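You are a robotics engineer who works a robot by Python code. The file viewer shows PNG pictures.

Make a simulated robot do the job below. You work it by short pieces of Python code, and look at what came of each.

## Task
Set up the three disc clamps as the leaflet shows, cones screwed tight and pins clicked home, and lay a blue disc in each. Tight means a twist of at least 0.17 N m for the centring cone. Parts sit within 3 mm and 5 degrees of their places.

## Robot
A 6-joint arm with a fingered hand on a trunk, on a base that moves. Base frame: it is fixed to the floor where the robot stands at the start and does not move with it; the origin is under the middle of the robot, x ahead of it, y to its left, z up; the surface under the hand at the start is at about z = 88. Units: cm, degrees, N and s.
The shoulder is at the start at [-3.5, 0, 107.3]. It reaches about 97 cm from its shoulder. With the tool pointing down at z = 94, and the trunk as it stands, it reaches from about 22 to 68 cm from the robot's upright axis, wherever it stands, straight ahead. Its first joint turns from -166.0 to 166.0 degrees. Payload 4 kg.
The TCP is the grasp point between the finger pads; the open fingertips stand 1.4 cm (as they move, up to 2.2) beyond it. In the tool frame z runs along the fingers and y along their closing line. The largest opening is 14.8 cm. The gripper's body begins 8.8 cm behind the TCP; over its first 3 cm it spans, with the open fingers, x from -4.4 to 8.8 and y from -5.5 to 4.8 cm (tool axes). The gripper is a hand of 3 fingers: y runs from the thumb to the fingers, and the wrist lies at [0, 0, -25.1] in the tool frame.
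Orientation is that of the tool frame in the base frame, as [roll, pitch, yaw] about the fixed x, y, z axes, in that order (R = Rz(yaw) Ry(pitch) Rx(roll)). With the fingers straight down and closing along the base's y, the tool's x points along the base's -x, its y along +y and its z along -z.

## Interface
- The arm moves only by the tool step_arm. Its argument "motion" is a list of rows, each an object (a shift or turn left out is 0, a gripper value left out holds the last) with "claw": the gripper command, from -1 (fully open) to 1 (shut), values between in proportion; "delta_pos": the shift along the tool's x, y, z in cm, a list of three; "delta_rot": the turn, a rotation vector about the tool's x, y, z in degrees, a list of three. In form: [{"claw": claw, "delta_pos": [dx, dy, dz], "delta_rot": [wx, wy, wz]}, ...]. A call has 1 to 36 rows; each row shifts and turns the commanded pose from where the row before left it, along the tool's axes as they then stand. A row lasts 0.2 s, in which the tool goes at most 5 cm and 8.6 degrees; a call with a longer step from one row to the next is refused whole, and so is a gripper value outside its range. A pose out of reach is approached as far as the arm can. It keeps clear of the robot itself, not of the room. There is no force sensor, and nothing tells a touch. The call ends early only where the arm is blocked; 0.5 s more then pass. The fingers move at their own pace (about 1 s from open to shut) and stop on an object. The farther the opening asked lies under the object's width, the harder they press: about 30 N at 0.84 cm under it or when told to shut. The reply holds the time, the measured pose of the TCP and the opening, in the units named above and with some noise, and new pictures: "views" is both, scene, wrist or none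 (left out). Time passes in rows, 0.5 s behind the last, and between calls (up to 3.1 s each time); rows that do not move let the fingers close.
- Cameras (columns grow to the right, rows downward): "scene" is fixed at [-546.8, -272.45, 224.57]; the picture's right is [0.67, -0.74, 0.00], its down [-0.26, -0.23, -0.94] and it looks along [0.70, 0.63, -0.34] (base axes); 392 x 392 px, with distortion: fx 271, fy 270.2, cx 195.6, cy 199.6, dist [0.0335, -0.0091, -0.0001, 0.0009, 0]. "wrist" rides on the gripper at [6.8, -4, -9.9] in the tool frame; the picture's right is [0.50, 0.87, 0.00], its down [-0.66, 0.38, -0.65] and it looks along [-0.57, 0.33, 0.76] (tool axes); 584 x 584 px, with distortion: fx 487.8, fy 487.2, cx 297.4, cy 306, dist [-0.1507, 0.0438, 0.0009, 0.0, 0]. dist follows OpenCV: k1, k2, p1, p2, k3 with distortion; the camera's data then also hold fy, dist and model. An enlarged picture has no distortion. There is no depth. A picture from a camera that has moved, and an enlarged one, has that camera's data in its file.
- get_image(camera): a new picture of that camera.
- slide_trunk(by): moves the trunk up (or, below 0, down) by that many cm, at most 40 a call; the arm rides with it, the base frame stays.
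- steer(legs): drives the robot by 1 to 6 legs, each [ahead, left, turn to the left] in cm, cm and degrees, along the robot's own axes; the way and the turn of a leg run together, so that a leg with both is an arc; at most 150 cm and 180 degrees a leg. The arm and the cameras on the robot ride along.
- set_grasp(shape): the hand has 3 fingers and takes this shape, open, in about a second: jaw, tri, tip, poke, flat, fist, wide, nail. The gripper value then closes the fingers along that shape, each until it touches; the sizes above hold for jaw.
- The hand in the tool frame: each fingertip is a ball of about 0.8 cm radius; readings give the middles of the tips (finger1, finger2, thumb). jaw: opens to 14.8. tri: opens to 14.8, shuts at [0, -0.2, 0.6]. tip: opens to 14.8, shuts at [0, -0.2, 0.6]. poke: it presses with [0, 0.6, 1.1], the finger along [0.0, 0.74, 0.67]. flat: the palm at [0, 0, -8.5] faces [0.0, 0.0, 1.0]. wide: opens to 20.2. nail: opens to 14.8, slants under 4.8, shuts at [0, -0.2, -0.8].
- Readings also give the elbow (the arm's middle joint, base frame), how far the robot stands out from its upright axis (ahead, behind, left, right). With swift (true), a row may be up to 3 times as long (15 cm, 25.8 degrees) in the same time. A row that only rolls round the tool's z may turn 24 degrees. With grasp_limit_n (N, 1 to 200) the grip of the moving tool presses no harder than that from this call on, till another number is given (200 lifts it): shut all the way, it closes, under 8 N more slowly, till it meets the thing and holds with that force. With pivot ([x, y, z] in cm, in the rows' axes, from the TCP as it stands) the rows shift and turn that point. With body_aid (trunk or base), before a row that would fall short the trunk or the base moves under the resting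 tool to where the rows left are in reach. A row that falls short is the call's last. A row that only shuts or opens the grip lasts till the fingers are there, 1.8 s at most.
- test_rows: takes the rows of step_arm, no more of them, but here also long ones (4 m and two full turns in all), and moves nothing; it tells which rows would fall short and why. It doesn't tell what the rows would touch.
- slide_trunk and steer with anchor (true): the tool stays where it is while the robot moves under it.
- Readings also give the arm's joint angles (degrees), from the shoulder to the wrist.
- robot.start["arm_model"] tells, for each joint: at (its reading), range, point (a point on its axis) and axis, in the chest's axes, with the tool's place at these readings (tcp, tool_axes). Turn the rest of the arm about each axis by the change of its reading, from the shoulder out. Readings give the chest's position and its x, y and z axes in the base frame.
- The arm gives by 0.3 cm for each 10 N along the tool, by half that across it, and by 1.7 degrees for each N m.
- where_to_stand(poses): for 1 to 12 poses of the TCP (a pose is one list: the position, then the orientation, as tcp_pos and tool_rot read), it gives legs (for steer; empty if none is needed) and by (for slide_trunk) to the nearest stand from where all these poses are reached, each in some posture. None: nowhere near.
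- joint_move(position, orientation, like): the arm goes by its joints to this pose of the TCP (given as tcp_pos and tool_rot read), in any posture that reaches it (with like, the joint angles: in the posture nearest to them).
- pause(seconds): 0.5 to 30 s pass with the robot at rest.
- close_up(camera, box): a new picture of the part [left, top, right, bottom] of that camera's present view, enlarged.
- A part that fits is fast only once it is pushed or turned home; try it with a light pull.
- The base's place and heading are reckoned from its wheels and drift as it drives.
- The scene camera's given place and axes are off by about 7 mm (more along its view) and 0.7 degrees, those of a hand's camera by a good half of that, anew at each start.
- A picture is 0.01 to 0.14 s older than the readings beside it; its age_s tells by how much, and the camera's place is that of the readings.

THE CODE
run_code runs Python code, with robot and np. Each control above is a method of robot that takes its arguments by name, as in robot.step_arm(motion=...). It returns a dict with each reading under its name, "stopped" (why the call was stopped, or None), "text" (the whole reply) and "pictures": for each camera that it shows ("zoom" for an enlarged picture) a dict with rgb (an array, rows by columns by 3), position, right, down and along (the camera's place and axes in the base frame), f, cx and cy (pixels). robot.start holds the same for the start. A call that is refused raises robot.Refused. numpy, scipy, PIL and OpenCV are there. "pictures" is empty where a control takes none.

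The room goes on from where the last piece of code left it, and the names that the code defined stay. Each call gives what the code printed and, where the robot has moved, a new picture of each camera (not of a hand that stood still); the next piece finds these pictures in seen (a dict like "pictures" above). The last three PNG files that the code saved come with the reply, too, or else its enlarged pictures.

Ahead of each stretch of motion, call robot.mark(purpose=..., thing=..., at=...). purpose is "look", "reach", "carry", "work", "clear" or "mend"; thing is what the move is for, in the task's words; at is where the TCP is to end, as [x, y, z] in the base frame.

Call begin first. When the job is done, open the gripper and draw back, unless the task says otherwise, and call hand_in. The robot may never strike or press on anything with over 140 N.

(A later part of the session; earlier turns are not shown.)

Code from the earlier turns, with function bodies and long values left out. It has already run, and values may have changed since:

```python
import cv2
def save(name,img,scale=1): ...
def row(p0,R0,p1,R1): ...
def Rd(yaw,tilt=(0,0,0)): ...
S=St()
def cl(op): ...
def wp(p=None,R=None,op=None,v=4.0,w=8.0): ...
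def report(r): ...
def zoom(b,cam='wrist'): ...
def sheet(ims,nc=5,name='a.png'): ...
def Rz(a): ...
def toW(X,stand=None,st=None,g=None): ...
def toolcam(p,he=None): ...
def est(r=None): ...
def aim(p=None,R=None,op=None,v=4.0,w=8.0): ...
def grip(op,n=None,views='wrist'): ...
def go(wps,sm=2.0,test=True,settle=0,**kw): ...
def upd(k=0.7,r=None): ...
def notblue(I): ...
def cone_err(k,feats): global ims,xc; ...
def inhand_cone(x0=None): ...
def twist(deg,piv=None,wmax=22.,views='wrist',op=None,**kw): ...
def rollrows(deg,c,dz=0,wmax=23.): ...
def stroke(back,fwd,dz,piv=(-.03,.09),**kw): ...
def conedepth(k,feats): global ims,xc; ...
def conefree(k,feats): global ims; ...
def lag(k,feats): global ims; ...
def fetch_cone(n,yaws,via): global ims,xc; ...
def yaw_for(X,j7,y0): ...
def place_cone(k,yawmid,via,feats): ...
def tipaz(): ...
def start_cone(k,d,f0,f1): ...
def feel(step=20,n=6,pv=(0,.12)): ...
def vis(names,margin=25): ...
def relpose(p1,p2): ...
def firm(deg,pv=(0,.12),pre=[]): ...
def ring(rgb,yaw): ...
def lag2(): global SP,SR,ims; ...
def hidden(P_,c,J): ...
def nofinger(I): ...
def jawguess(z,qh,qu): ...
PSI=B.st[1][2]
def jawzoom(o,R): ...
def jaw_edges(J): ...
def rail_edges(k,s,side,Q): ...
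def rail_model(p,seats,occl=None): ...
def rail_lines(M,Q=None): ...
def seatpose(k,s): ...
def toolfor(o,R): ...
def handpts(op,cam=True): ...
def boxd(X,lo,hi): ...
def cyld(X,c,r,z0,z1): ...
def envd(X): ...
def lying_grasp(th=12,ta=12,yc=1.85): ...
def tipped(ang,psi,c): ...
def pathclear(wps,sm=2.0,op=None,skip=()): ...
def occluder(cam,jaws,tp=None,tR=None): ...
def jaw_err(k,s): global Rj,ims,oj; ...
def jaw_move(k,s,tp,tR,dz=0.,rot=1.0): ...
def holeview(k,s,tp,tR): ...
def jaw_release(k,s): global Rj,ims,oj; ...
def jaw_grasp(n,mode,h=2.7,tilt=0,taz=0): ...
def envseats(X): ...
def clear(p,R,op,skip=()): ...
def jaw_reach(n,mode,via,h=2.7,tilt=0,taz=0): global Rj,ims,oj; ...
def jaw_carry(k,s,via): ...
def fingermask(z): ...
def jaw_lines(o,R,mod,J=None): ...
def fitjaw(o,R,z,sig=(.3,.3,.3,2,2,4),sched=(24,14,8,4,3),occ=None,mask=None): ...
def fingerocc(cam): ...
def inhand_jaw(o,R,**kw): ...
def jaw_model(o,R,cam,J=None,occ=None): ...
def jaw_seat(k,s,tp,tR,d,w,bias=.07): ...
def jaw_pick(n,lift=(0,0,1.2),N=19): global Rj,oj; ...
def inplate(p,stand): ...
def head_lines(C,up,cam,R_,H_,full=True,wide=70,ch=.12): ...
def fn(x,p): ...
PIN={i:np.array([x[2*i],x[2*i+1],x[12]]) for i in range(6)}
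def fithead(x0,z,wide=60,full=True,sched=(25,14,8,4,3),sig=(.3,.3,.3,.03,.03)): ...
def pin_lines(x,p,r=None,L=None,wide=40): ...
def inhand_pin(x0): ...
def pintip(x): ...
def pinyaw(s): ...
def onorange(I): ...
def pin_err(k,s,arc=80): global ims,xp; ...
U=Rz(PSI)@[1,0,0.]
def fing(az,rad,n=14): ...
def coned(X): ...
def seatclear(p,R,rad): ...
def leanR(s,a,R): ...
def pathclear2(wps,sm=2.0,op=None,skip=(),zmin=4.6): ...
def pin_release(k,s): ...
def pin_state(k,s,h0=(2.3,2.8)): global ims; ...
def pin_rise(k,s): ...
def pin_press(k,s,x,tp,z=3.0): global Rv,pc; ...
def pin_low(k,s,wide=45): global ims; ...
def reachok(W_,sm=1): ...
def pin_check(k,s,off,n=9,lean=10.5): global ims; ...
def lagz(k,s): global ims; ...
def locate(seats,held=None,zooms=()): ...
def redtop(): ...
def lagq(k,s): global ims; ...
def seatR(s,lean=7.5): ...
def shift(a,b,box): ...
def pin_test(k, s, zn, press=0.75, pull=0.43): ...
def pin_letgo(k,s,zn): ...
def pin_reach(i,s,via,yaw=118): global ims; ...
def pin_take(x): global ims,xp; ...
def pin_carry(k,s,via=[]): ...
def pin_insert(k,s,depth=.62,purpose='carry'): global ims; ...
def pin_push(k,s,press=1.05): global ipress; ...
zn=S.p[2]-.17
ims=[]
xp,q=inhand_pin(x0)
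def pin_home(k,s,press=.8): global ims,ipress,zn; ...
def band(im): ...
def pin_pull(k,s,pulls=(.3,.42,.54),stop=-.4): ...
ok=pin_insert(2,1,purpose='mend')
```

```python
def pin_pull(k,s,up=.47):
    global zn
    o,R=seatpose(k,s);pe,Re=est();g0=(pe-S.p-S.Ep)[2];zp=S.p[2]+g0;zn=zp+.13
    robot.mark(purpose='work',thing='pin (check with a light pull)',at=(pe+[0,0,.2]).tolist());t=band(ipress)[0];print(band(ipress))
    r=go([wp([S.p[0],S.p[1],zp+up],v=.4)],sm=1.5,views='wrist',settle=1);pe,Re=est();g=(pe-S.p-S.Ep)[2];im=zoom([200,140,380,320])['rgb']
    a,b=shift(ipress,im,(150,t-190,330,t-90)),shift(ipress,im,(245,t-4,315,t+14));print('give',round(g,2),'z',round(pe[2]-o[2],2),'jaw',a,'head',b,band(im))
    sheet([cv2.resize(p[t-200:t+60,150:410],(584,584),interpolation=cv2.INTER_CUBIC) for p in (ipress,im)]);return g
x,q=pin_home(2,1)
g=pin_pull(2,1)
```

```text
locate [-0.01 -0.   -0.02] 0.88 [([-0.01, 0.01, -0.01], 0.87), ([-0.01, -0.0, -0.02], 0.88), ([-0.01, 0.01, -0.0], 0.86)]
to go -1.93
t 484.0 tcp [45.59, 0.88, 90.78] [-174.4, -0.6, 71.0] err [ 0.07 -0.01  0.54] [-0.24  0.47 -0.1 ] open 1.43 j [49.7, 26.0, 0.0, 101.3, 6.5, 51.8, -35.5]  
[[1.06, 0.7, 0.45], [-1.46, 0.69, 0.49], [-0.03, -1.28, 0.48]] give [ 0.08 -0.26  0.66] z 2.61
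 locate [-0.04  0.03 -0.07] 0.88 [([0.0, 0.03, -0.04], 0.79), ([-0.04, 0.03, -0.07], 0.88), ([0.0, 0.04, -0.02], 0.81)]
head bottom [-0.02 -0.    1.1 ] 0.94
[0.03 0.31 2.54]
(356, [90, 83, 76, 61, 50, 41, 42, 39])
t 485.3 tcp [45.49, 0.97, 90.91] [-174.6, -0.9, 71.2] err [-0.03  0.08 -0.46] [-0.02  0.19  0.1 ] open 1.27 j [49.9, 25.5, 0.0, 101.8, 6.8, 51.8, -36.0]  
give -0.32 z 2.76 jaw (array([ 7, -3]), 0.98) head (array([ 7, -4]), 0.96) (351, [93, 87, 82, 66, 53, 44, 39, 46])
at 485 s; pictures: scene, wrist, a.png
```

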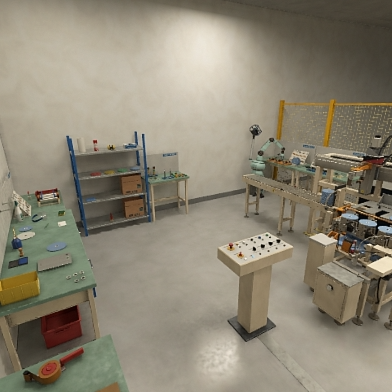

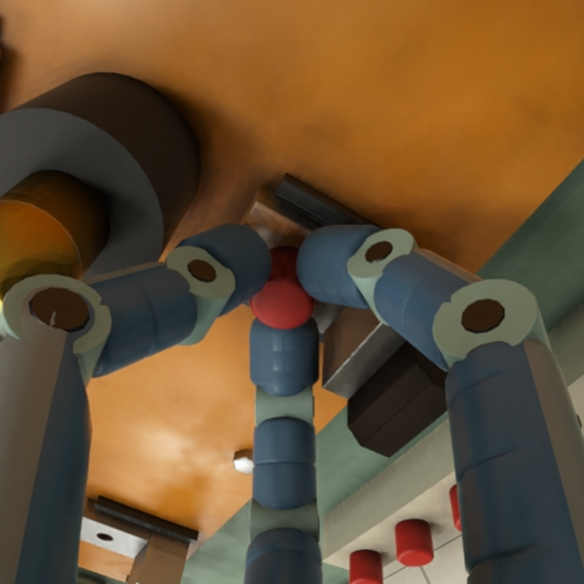

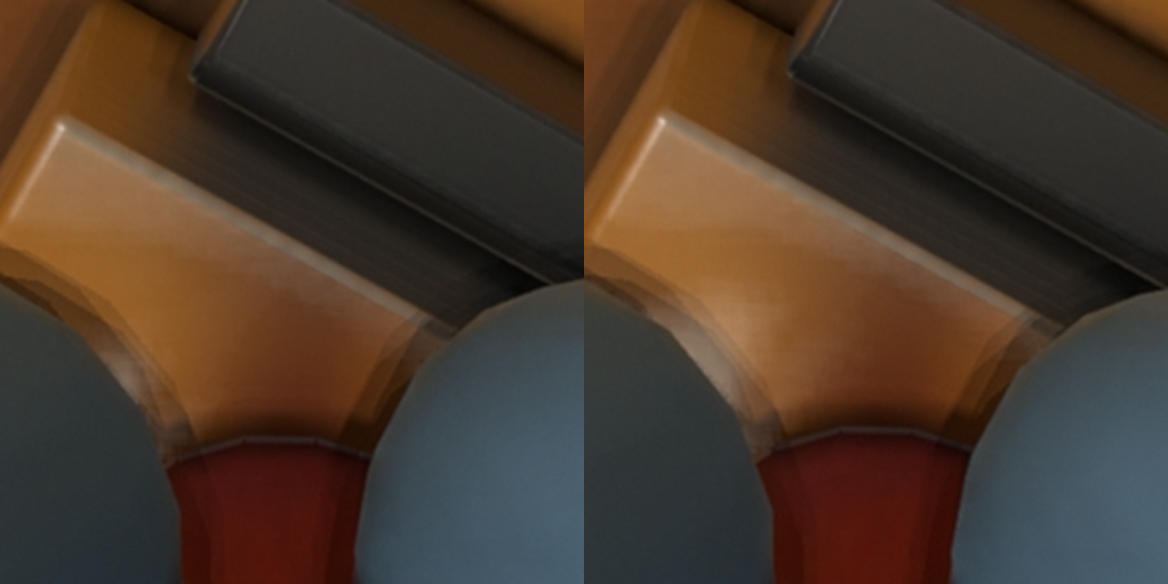

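```python
def pin_letgo(k,s,zn):
    o,R=seatpose(k,s);robot.mark(purpose='clear',thing='pin',at=(o+[0,0,9]).tolist());pe,Re=est();cen=np.clip((o+.04*s*U-pe)*[.7,.7,0],-.2,.2)
    p1=np.array([S.p[0],S.p[1],zn]);rw=row(S.p,S.R,p1,S.R);rw['claw']=1.0;c=cl(2.0)
    r=robot.step_arm(motion=[rw,dict(claw=c)],views='none');S.p=p1;S.claw=c;report(r);assert not r['stopped'] and r['opening']>1.6
    return [wp(S.p+cen+[0,0,.25],v=.5),wp(S.p+cen+[0,0,1.6],v=1.3),wp(S.p+[0,0,6.8],v=3.5)]
def headfit(i,z):
    pe,Re=est();n=Re.T@[0,0,1.];e=Re.T@(toW(PIN[i])-pe)+[0,0,.1]
    x,q,o=fithead(np.r_[e,-n[:2]/n[2]],z,sig=(.2,.2,.01,.003,.003));print('head',x.round(2),round(q,2),'exp',e.round(2));return x,q,o
def pin_reach(i,s,via,yaw=118):
    global ims
    R=Rz(PSI+yaw-pinyaw(s))@seatR(s,7.5);X=toW(PIN[i])+[0,0,1.85-.35]-R@[0,0,.35]
    W_=via+[aim(X+[0,0,6],R,op=2.4),aim(X,R,v=1.5)];c=pathclear2(W_,skip=('pins',));print(c);assert min(list(c.values())+[9])>-.05
    robot.mark(purpose='reach',thing='pin',at=X.tolist())
    r=go(W_,sm=1.5,views='wrist',settle=2);pe,Re=upd()
    x,q,o=headfit(i,toolcam(zoom([215,190,355,330])));ims=[o[0]];return x,q
via=pin_letgo(2,1,zn)
x,q=pin_reach(2,-1,via);sheet(ims)
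```

```text
t 486.6 tcp [45.68, 0.92, 90.86] [-174.2, -1.1, 71.3] err [ 0.16  0.03 -0.17] [0.3  0.5  0.21] open 1.83 j [49.8, 25.9, 0.0, 101.2, 6.7, 52.2, -35.8]  
{'cones': 0.3, 'seat2+1': 0.9}
t 489.7 tcp [55.68, -9.29, 90.82] [176.2, -6.3, 99.4] err [ 0.07  0.17 -0.14] [-0.06  0.14  0.05] open 2.4 j [52.2, 45.6, 0.0, 64.6, 15.1, 68.4, -67.8]  
 est [55.7  -9.31 90.74] [176.22, -6.38, 99.38] resid [ 0.11 -0.14 -0.12] [-0.1  -0.04 -0.09]
head [-0.13 -0.15  1.83  0.11  0.07] 0.71 exp [-0.   -0.18  1.83]
at 490 s; pictures: scene, wrist, a.png
```

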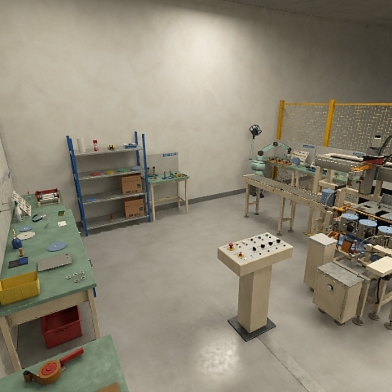

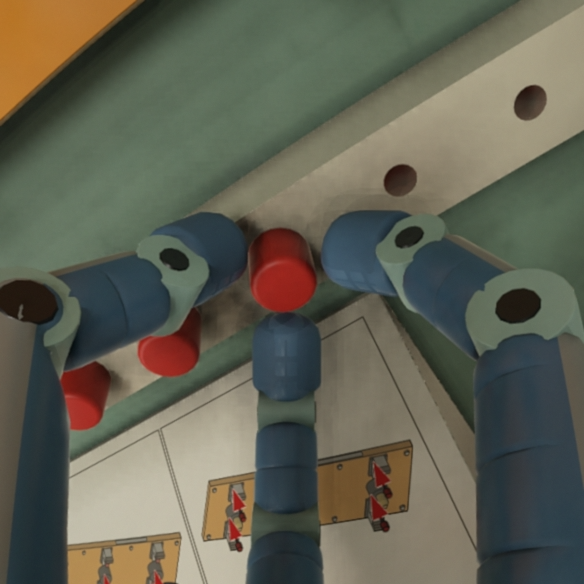

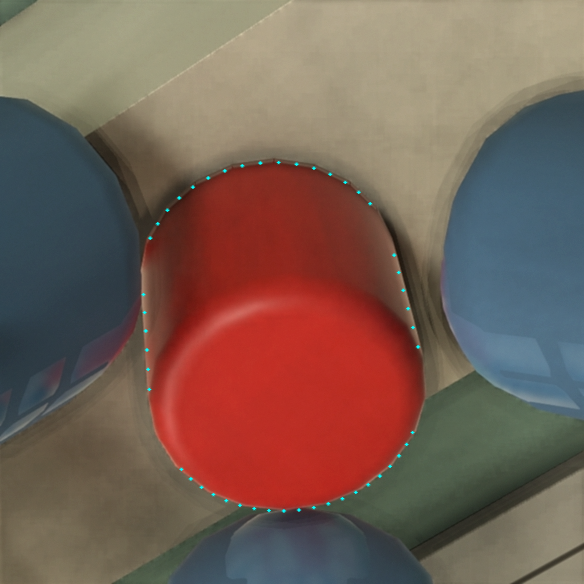

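```python
def pin_take(x):
    global ims,xp
    z=toolcam(zoom([215,190,355,330]));x,q,o_=fithead(x,z,sig=(.1,.1,.01,.003,.003));print('now',x.round(2),round(q,2))
    tgt=np.array([-.06,.03,.35])-1.44*np.array([x[3],x[4],-1]);dt=x[:3]-tgt;print('shift',dt.round(2));assert np.linalg.norm(dt)<.45;dt*=.7
    p1=S.p+S.R@dt;rw=row(S.p,S.R,p1,S.R);rw['claw']=S.claw
    r=robot.step_arm(motion=[rw,dict(claw=1.0)],grasp_limit_n=7,views='none');S.p=p1;S.claw=1.0;report(r)
    r=grip(None,10,views='wrist');assert .9<r['opening']<1.7
    robot.mark(purpose='carry',thing='pin',at=(S.p+S.Ep+[0,0,3.4]).tolist())
    r=go([wp(S.p+[0,0,3.4],v=1.5)],sm=1,views='wrist');print(r['fingertips']);ims=[];xp,q=inhand_pin(np.r_[tgt,x[3:]]);print(xp.round(3),round(q,2));assert q>.55 and np.abs(xp[3:]-x[3:]).max()<.08
    xp[3:]=.5*(xp[3:]+x[3:]);return ims[0]
i0=pin_take(x)
d,tp,tR,Hw=pin_carry(2,-1);i1=ims[0];sheet([i0]+ims,2)
```

```text
now [-0.13 -0.14  1.83  0.11  0.07] 0.71
shift [ 0.09 -0.08  0.04]
t 490.8 tcp [55.55, -9.23, 90.78] [176.2, -6.3, 99.4] err [ 0.    0.18 -0.15] [-0.06  0.14  0.05] open 1.62 j [52.3, 45.4, 0.0, 65.0, 15.1, 68.3, -67.9]  
t 491.4 tcp [55.54, -9.24, 90.78] [176.2, -6.3, 99.4] err [-0.01  0.17 -0.15] [-0.06  0.14  0.05] open 1.43 j [52.3, 45.4, 0.0, 65.0, 15.1, 68.3, -67.9]  
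 tips [[1.14, 0.75, 0.5], [-1.23, 0.73, 0.49], [-0.01, -1.38, 0.51]]
t 492.5 tcp [55.68, -9.28, 94.11] [176.2, -6.3, 99.4] err [ 0.13  0.13 -0.22] [-0.06  0.14  0.05] open 1.5 j [52.6, 43.5, 0.0, 63.1, 14.7, 72.0, -67.2]  
[[1.14, 0.75, 0.5], [-1.23, 0.73, 0.49], [-0.01, -1.38, 0.51]]
[-0.184 -0.017  1.709  0.119  0.046] 0.65
{'pins': 2.3, 'cones': 1.0, 'seat2-1': 1.1}
t 496.4 tcp [34.23, 4.48, 93.95] [176.8, -6.4, 11.2] err [-0.2   0.22 -0.22] [ 0.17  0.29 -0.11] open 1.49 j [65.0, 8.2, 0.0, 127.6, 23.5, 37.7, -4.2]  
 est [34.29  4.45 94.01] [176.82, -6.36, 11.2] resid [-0.19 -0.    0.02] [ 0.08  0.13 -0.2 ]
 locate [ 0.06 -0.06 -0.05] 0.95 [([0.06, -0.06, -0.05], 0.95), ([0.05, -0.06, -0.06], 0.94), ([0.06, -0.06, -0.04], 0.95)]
 pin [-0.168  0.024  1.783  0.066  0.034] 0.78 hole-seat [0.02 0.01 1.2 ] 1.0 d [-0.033  0.121 -0.455] axis [-0.049  0.013  1.001]
at 496 s; pictures: scene, wrist, a.png
```

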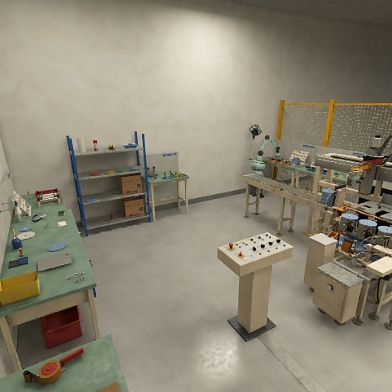

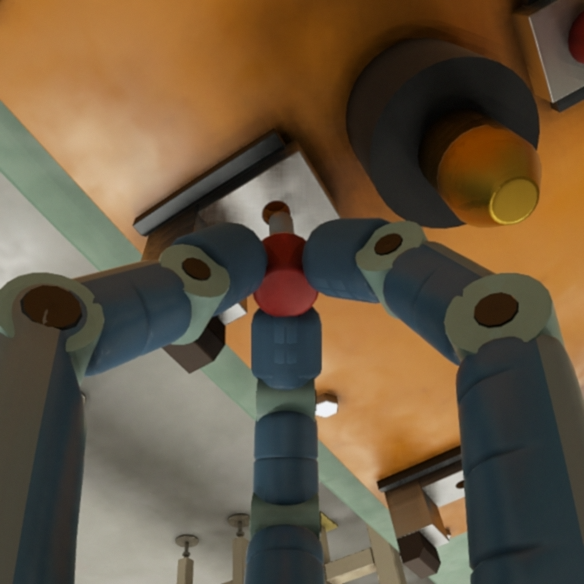

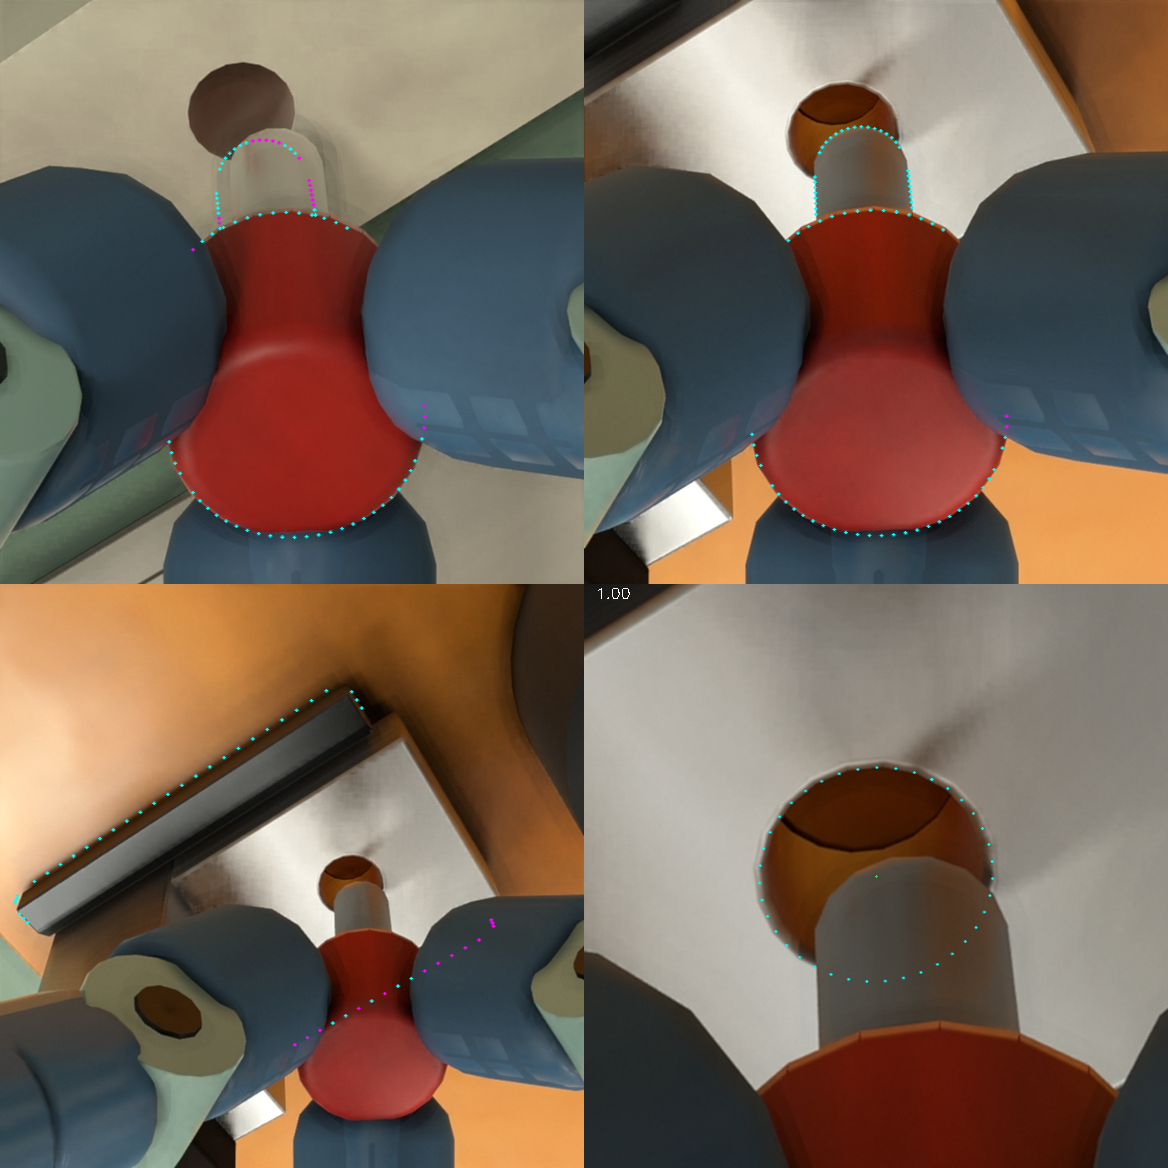

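```python
ok=pin_insert(2,-1);print(ok);sheet(ims)
```

```text
locate [ 0.06 -0.06 -0.05] 0.96 [([0.06, -0.06, -0.05], 0.96), ([0.06, -0.06, -0.06], 0.96), ([0.06, -0.06, -0.03], 0.96)]
 pin [-0.175  0.026  1.791  0.064  0.034] 0.78 hole-seat [0.02 0.01 1.2 ] 1.0 d [-0.033  0.123 -0.449] axis [-0.05   0.012  1.001]
t 497.1 tcp [34.47, 4.5, 93.92] [177.7, -4.1, 11.1] err [-0.11  0.18 -0.08] [ 0.01  0.28 -0.13] open 1.49 j [63.3, 8.7, 0.0, 126.5, 19.4, 38.6, 0.8]  
 locate [-0.   -0.07 -0.11] 0.91 [([-0.0, -0.07, -0.11], 0.91), ([-0.01, -0.07, -0.12], 0.91), ([0.01, -0.07, -0.09], 0.9)]
 pin [-0.182  0.015  1.795  0.061  0.033] 0.76 hole-seat [0.01 0.01 1.2 ] 1.0 d [ 0.009  0.015 -0.249] axis [-0.013  0.004  1.002]
t 498.0 tcp [34.61, 4.48, 93.06] [177.7, -4.1, 11.1] err [ 0.02  0.15 -0.07] [ 0.01  0.28 -0.13] open 1.49 j [63.0, 9.7, 0.0, 127.0, 20.0, 37.2, 0.3]  
in hand [-0.177  0.026  1.742  0.091  0.007] 0.67 moved [ 0.01  0.01 -0.05  0.03 -0.03]
True
at 498 s; pictures: scene, wrist, a.png
```

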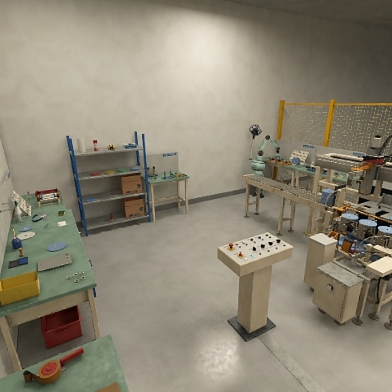

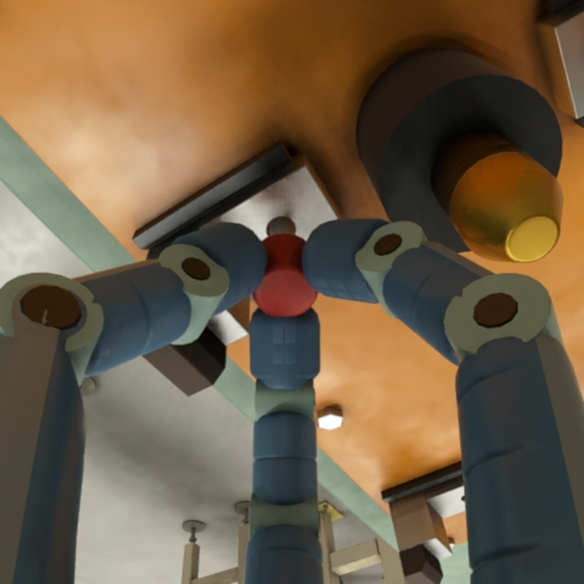

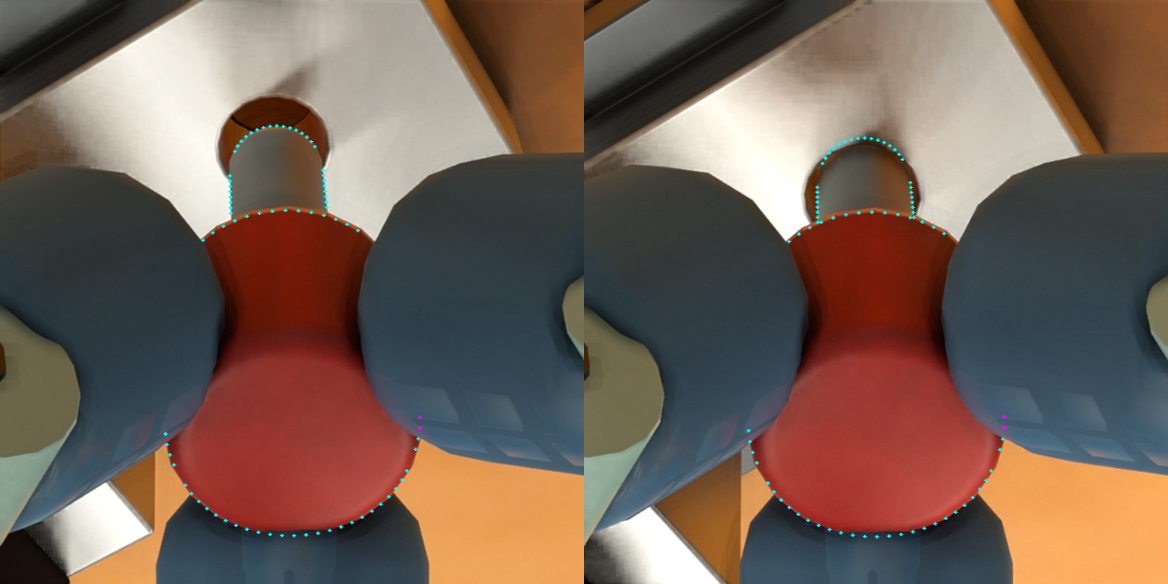

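```python
x,q=pin_home(2,-1)
assert x[2]<1.36
g=pin_pull(2,-1)
```

```text
locate [-0.01 -0.05 -0.08] 0.96 [([-0.0, -0.05, -0.06], 0.95), ([-0.01, -0.05, -0.08], 0.96), ([0.0, -0.05, -0.05], 0.95)]
to go -1.91
t 500.5 tcp [34.43, 4.4, 91.02] [177.2, -4.8, 11.3] err [-0.16  0.07  0.61] [-0.34 -0.51  0.03] open 1.6 j [63.1, 12.1, 0.0, 128.1, 23.2, 33.6, -3.3]  
[[1.18, 0.71, 0.43], [-1.24, 0.54, 0.52], [-0.01, -1.38, 0.51]] give [ 0.   -0.13  0.85] z 2.9
 locate [-0.    0.04 -0.03] 0.94 [([0.0, 0.04, -0.01], 0.93), ([-0.0, 0.04, -0.03], 0.94), ([-0.01, 0.0, 0.01], 0.92)]
head bottom [-0.02  0.02  1.29] 1.0
[0.   0.06 2.87]
(321, [114, 106, 85, 64, 56, 56, 61, 102])
t 501.9 tcp [34.5, 4.48, 91.32] [178.0, -4.2, 11.1] err [-0.09  0.15 -0.41] [ 0.32  0.24 -0.1 ] open 1.52 j [62.9, 11.9, 0.0, 127.5, 21.4, 34.8, -1.3]  
give -0.23 z 3.14 jaw (array([ 4, -4]), 0.98) head (array([ 4, -7]), 1.0) (314, [115, 112, 90, 65, 59, 60, 71, 108])
at 502 s; pictures: scene, wrist, a.png
```

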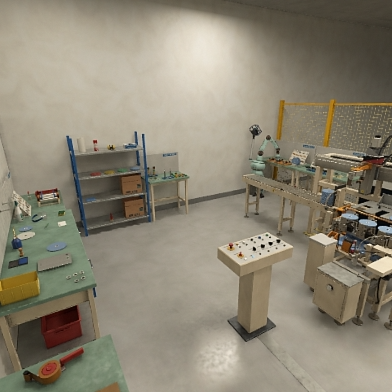

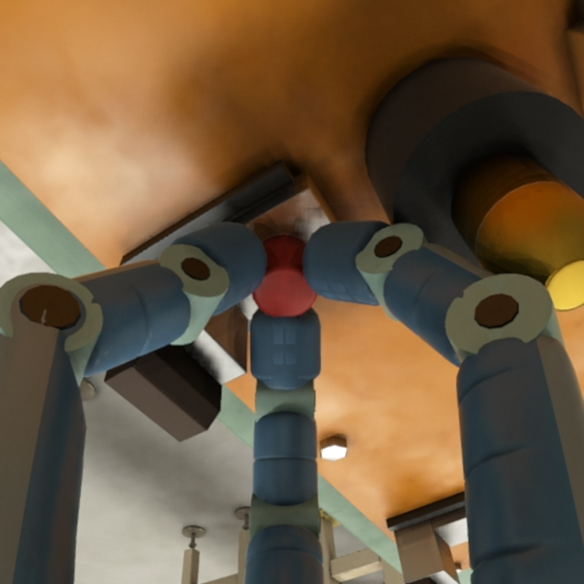

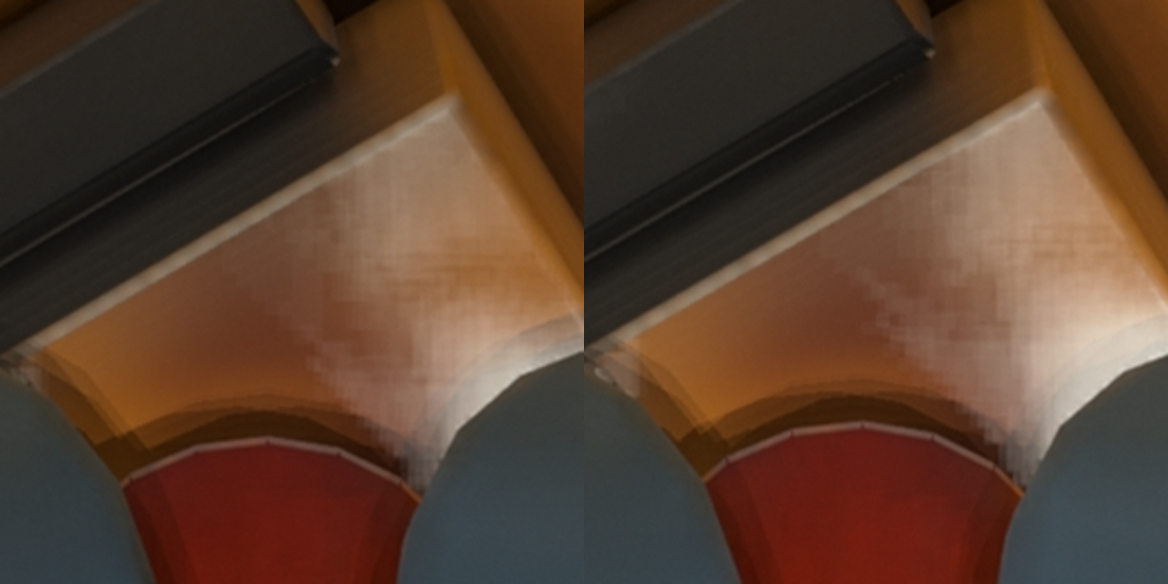

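```python
def pin_regrip(k,s,dlean,dz,gap):
    global zn
    o,R=seatpose(k,s);robot.mark(purpose='mend',thing='pin (grip anew, press home)',at=(o+[0,0,2.95]).tolist())
    p1=np.array([S.p[0],S.p[1],zn]);rw=row(S.p,S.R,p1,S.R);rw['claw']=1.0;c=cl(1.9)
    r=robot.step_arm(motion=[rw,dict(claw=c)],views='none');S.p=p1;S.claw=c;report(r)
    r=go([wp(S.p+[0,0,dz]+.03*s*U,leanR(s,dlean,S.R),v=.4)],sm=1,views='wrist',settle=1);x,q,tp=pin_low(k,s,30);print((tp-o).round(2))
    r=grip(None,10);pe,Re=est();print('give',(pe-(S.p+S.Ep)).round(2),'z',round(pe[2]-o[2],2));zn=S.p[2]-gap
pin_regrip(2,-1,4.3,.1,.17)
x,q=pin_push(2,-1,.85);print(band(ipress));save('a.png',ipress)
```

```text
t 502.7 tcp [34.51, 4.49, 91.31] [177.8, -4.3, 11.2] err [-0.08  0.16 -0.08] [ 0.14  0.1  -0.02] open 1.71 j [62.9, 11.9, 0.0, 127.6, 21.6, 34.6, -1.5]  
t 503.6 tcp [34.49, 4.48, 91.32] [175.8, -7.6, 11.4] err [-0.07  0.14 -0.17] [ 0.22  0.55 -0.02] open 1.81 j [64.7, 11.0, 0.0, 130.0, 29.3, 32.1, -10.0]  
 locate [0.03 0.09 0.05] 0.92 [([0.03, 0.09, 0.05], 0.92), ([0.03, 0.08, 0.03], 0.9), ([0.04, 0.09, 0.07], 0.93)]
head bottom [-0.02  0.01  1.37] 1.0
[0.   0.12 3.15]
t 504.3 tcp [34.52, 4.49, 91.31] [175.8, -7.6, 11.4] err [-0.04  0.15 -0.18] [ 0.22  0.55 -0.02] open 1.72 j [64.7, 11.0, 0.0, 130.0, 29.3, 32.1, -10.0]  
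 tips [[1.22, 0.74, 0.5], [-1.32, 0.87, 0.5], [-0.08, -1.53, 0.49]]
give [ 0.02 -0.12 -0.04] z 3.09
t 505.6 tcp [34.49, 4.46, 90.87] [175.3, -7.8, 11.4] err [-0.07  0.12  0.4 ] [-0.22  0.25 -0.09] open 1.79 j [64.7, 11.4, 0.0, 130.5, 30.7, 31.0, -11.5]  
[[1.13, 0.74, 0.53], [-1.22, 0.82, 0.4], [-0.07, -1.42, 0.42]] give [0.04 0.   0.61] z 2.72
 locate [ 0.01 -0.02  0.05] 0.91 [([0.0, -0.02, 0.04], 0.9), ([0.0, -0.03, 0.03], 0.9), ([0.01, -0.02, 0.05], 0.91)]
head bottom [-0.03  0.02  1.23] 0.9
[0.02 0.15 2.78]
(335, [95, 89, 79, 66, 53, 44, 41, 60])
at 506 s; pictures: scene, wrist, a.png
```

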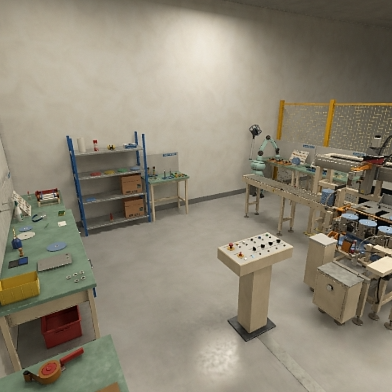

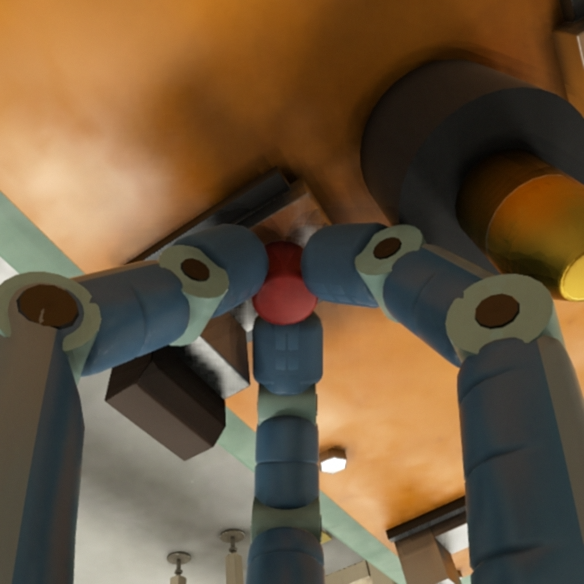

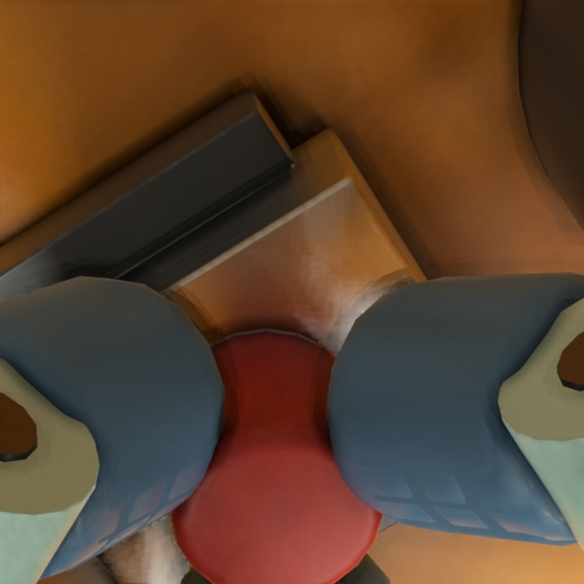

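```python
g=pin_pull(2,-1,.49)
```

```text
(335, [95, 89, 79, 66, 53, 44, 41, 60])
t 507.2 tcp [34.57, 4.5, 91.23] [175.6, -7.8, 11.3] err [ 0.01  0.16 -0.34] [ 0.07  0.31 -0.15] open 1.64 j [64.7, 10.9, 0.0, 130.3, 29.8, 31.8, -10.5]  
give -0.15 z 3.06 jaw (array([-10,  -8]), 0.96) head (array([ -7, -13]), 0.99) (322, [108, 96, 86, 71, 61, 48, 41, 60])
at 507 s; pictures: scene, wrist, a.png
```

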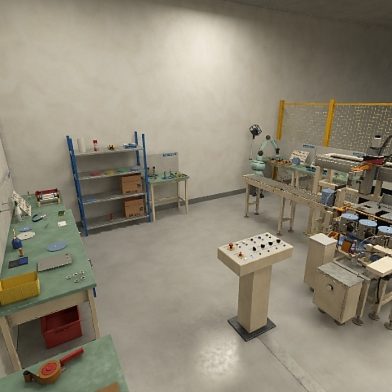

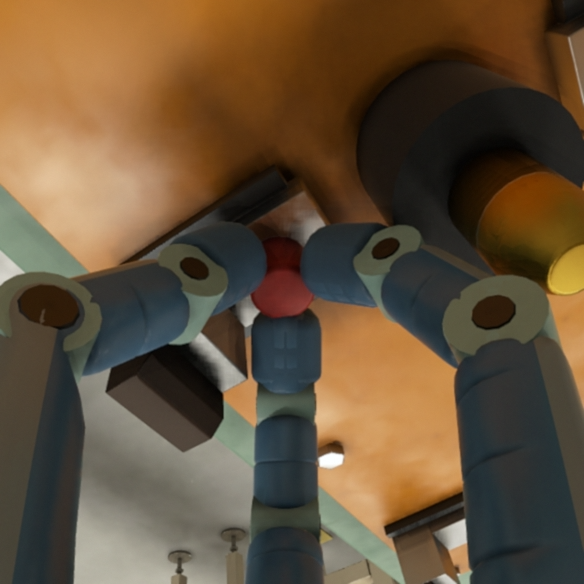

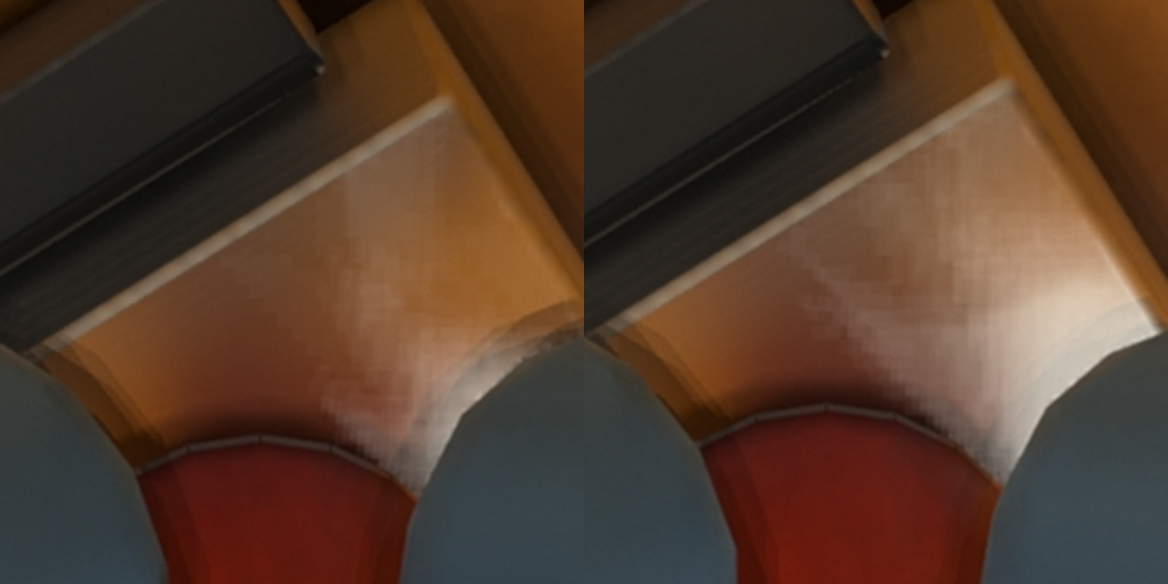

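```python
def pin_more(k,s,dz):
    o,R=seatpose(k,s);t=band(ipress)[0];i1=zoom([200,140,380,320])['rgb'];t1=band(i1)[0]
    r=go([wp(S.p+[0,0,dz],v=.2)],sm=1,views='wrist',settle=1);pe,Re=est();g=(pe-S.p-S.Ep)[2];im=zoom([200,140,380,320])['rgb']
    a,b=shift(i1,im,(150,t1-190,380,t1-90)),shift(i1,im,(245,t1-4,315,t1+14));print('give',round(g,2),'z',round(pe[2]-o[2],2),'jaw',a,'head',b,band(im))
    sheet([cv2.resize(p[t-200:t+60,150:410],(584,584),interpolation=cv2.INTER_CUBIC) for p in (i1,im)]);return g
g=pin_more(2,-1,.25)
```

```text
t 508.3 tcp [34.43, 4.38, 91.79] [175.5, -7.8, 11.4] err [-0.13  0.04 -0.03] [-0.03  0.29 -0.06] open 1.75 j [64.9, 10.3, 0.0, 130.0, 29.2, 32.6, -10.0]  
give 0.15 z 3.61 jaw (array([ -9, -30]), 0.87) head (array([ -2, -34]), 0.97) (289, [106, 91, 79, 64, 55, 45, 48, 50])
at 508 s; pictures: scene, wrist, a.png
```

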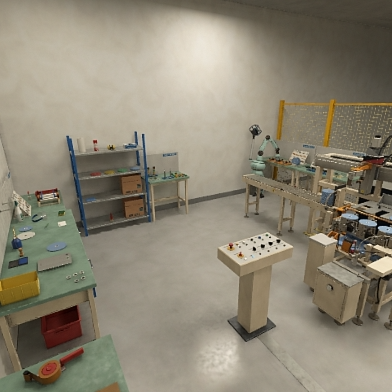

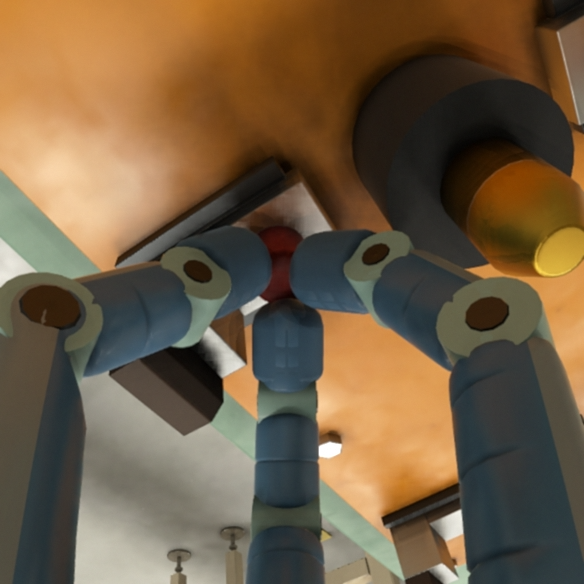

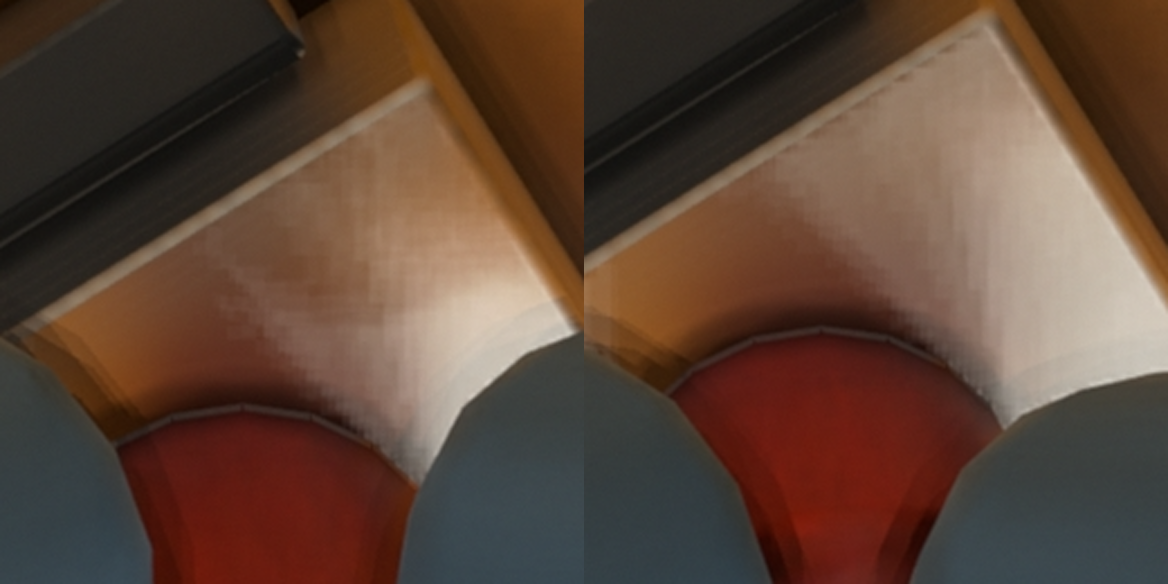

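```python
o,R=seatpose(2,-1);pe,Re=est();Rv=Rd(pinyaw(-1))
robot.mark(purpose='work',thing='pin (press home)',at=(o+[0,0,4.0]).tolist())
pc=S.p+(o+[0,.03,0]-pe)*[1,1,0];pc[2]=o[2]-S.Ep[2]
w_=aim(None,Rv)
r=go([wp(S.p+[0,0,.9],op=.9,v=1.),wp(pc+[0,0,4.7],w_['R'],op=.3)],sm=1,views='none');print(r['fingertips'])
r=go([wp(pc+[0,0,2.95],v=.6)],sm=1,views='wrist',settle=1,grasp_limit_n=30);pe,Re=est();print(r['fingertips'],'give',(pe-(S.p+S.Ep)).round(2),'z',round(pe[2]-o[2],2))
x,q,tp=pin_low(2,-1,35);print('tcp',(tp-o).round(2));sheet(ims)
```

```text
t 509.5 tcp [34.4, 4.41, 93.05] [179.9, 0.2, 11.1] err [-0.19  0.11 -0.01] [-0.02  0.41 -0.11] open 0.65 j [60.9, 11.2, 0.0, 124.0, 12.7, 40.7, 8.2]  
[[0.69, 0.4, 0.55], [-0.79, 0.4, 0.5], [0.0, -0.84, 0.54]]
t 511.0 tcp [34.61, 4.35, 92.18] [179.4, 0.2, 11.1] err [0.02 0.05 0.87] [-0.51  0.31 -0.11] open 0.57 j [60.5, 12.2, 0.0, 124.4, 12.9, 38.8, 8.2]  
[[0.77, 0.47, 0.42], [-0.91, 0.46, 0.41], [-0.05, -0.84, 0.51]] give [ 0.06 -0.14  1.06] z 4.01
 locate [ 0.01  0.   -0.1 ] 0.95 [([0.02, 0.0, -0.08], 0.92), ([0.01, 0.0, -0.1], 0.95), ([0.02, 0.01, -0.06], 0.92)]
head bottom [-0.   0.   1.2] 0.92
tcp [ 0.08 -0.02  3.92]
at 511 s; pictures: scene, wrist, a.png
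```

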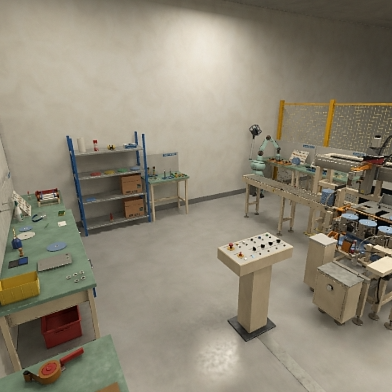

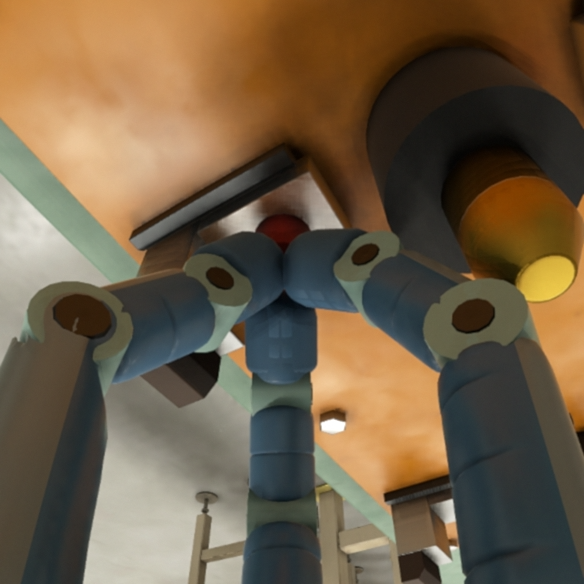

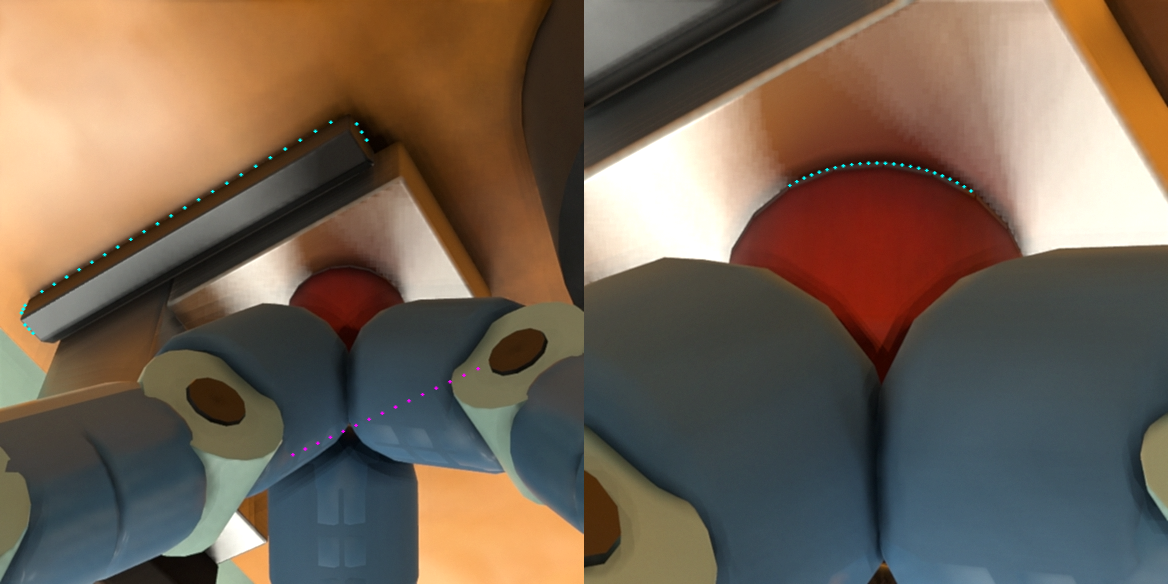

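```python
def pin_reach(i,via,yaw=118):
    global ims
    R=Rd(PSI+yaw);X=toW(PIN[i])+[0,0,1.52]
    W_=via+[aim(X+[0,0,6],R,op=2.4),aim(X,R,v=1.5)];c=pathclear2(W_,skip=('pins',));print(c);assert min(list(c.values())+[9])>-.05
    robot.mark(purpose='reach',thing='pin',at=X.tolist())
    r=go(W_,sm=1.5,views='wrist',settle=2);pe,Re=upd()
    x,q,o=headfit(i,toolcam(zoom([215,190,355,330])));ims=[o[0]];return x,q
def pin_take(x):
    global ims,xp
    z=toolcam(zoom([215,190,355,330]));x,q,o_=fithead(x,z,sig=(.1,.1,.01,.003,.003));print('now',x.round(2),round(q,2))
    tgt=np.array([-.07,.03,1.5]);dt=x[:3]-tgt;print('shift',dt.round(2));assert np.linalg.norm(dt)<.45;dt*=.7
    p1=S.p+S.R@dt;rw=row(S.p,S.R,p1,S.R);rw['claw']=S.claw
    r=robot.step_arm(motion=[rw,dict(claw=1.0)],grasp_limit_n=7,views='none');S.p=p1;S.claw=1.0;report(r)
    r=grip(None,11,views='none');assert .9<r['opening']<1.7
    robot.mark(purpose='carry',thing='pin',at=(S.p+S.Ep+[0,0,3.4]).tolist())
    r=go([wp(S.p+[0,0,3.4],v=1.5)],sm=1,views='wrist');print(r['fingertips']);ims=[];xp,q=inhand_pin(np.r_[tgt,0,0]);print(xp.round(3),round(q,2));assert q>.55 and np.abs(xp[3:]).max()<.08
    xp[3:]*=.5;return ims[0]
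def pin_carry(k,s,via=[]):
    o,R=seatpose(k,s);Rt=Rd(pinyaw(s));X=o+[0,0,1.2]-Rt@pintip(xp);pe,Re=est();zc=toW([0,0,10.6])[2]
    W_=[aim([pe[0],pe[1],zc-1.5],v=3)]+via+[aim([X[0],X[1],zc+.6],Rt,v=3),aim(X+[0,0,.6],Rt,v=1.6)];print(pathclear(W_,op=1.2))
    robot.mark(purpose='carry',thing='pin',at=X.tolist())
    r=go(W_,sm=1.5,views='wrist',settle=1);upd();return pin_err(k,s)
# over the middle cone on the way to the rack
x,q=pin_reach(1,[wp(S.p+[0,0,7.6],v=3),aim(toW([4,-4.5,11.]),v=4)]);sheet(ims)
```

```text
{'cones': 0.8, 'seat2-1': 1.3, 'table': 2.9}
t 516.0 tcp [54.35, -12.94, 90.57] [-179.7, -0.2, 99.0] err [-0.05  0.18 -0.13] [ 0.27  0.56 -0.21] open 2.35 j [52.6, 46.6, 0.0, 62.7, 8.3, 65.2, -65.2]  
 est [ 54.4  -12.93  90.54] [-179.73, -0.15, 99.03] resid [ 0.08 -0.01  0.01] [ 0.1   0.29 -0.22]
head [-0.04  0.06  1.63  0.   -0.  ] 0.71 exp [ 0.02 -0.07  1.63]
at 516 s; pictures: scene, wrist, a.png
```

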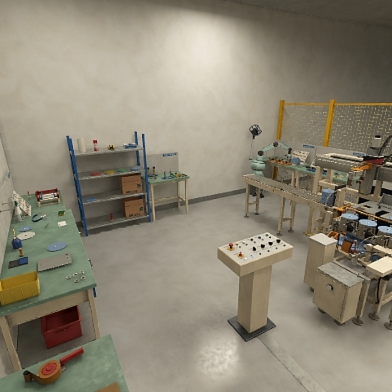

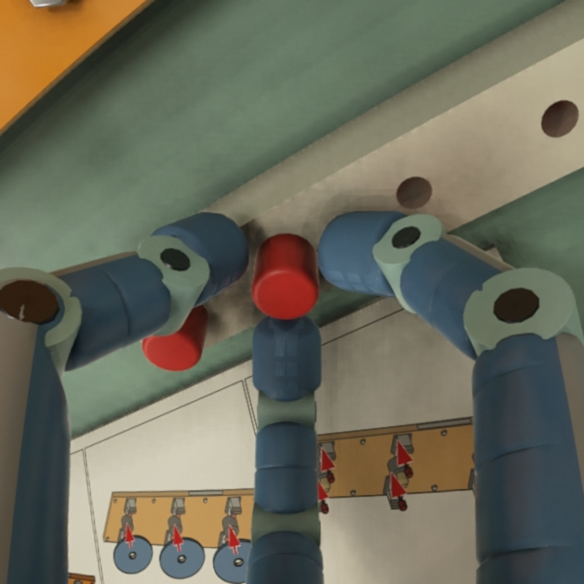

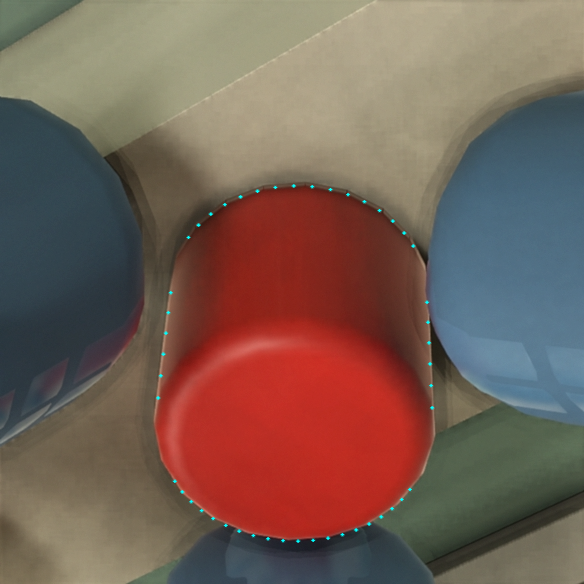

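```python
lf=zoom([100,470,250,584])['rgb'];print(lf.shape)
i0=pin_take(x)
d,tp,tR,Hw=pin_carry(3,1);save('b.png',lf);sheet([i0]+ims,2)
DV={};DV['a']=dict(S.last['pictures']['wrist']);DVp={'a':(tp,tR)}
```

```text
(584, 584, 3)
now [-0.05  0.06  1.63  0.   -0.01] 0.71
shift [0.02 0.03 0.13]
t 517.0 tcp [54.3, -12.97, 90.34] [-179.7, -0.2, 99.0] err [-0.12  0.13 -0.27] [ 0.27  0.56 -0.21] open 1.5 j [52.6, 46.7, 0.0, 62.7, 8.3, 65.1, -65.2]  
t 517.5 tcp [54.3, -12.97, 90.34] [-179.7, -0.1, 99.0] err [-0.12  0.13 -0.27] [ 0.17  0.54 -0.21] open 1.47 j [52.6, 46.7, 0.0, 62.7, 8.3, 65.1, -65.2]  
 tips [[1.26, 0.72, 0.5], [-1.2, 0.65, 0.56], [0.01, -1.41, 0.59]]
t 518.7 tcp [54.42, -12.96, 93.82] [-179.7, -0.1, 99.0] err [ 0.    0.14 -0.19] [ 0.17  0.54 -0.21] open 1.52 j [52.9, 44.7, 0.0, 61.1, 8.1, 68.8, -65.0]  
[[1.26, 0.72, 0.5], [-1.2, 0.65, 0.56], [0.01, -1.41, 0.59]]
[-0.106  0.077  1.469 -0.003  0.004] 0.97
{'pins': 2.1, 'cones': 0.3, 'seat3+1': 1.1}
t 521.5 tcp [38.91, -19.06, 93.88] [-179.9, -0.2, 71.4] err [ 0.17  0.26 -0.07] [0.37 0.33 0.14] open 1.49 j [68.1, 42.1, 0.0, 70.1, 10.0, 64.8, -54.1]  
 est [ 38.9  -19.05  93.85] [-179.84, -0.24, 71.46] resid [0.18 0.08 0.06] [0.28 0.07 0.21]
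 locate [-0.03 -0.08  0.04] 0.92 [([-0.03, -0.08, 0.04], 0.92), ([-0.02, 0.08, -0.07], 0.79), ([-0.08, -0.02, 0.18], 0.93)]
 pin [-0.108  0.067  1.481  0.001 -0.009] 0.92 hole-seat [-0.08  0.04  1.2 ] 0.94 d [-0.224  0.058 -0.692] axis [-0.007 -0.002  1.   ]
at 521 s; pictures: scene, wrist, b.png, a.png
```

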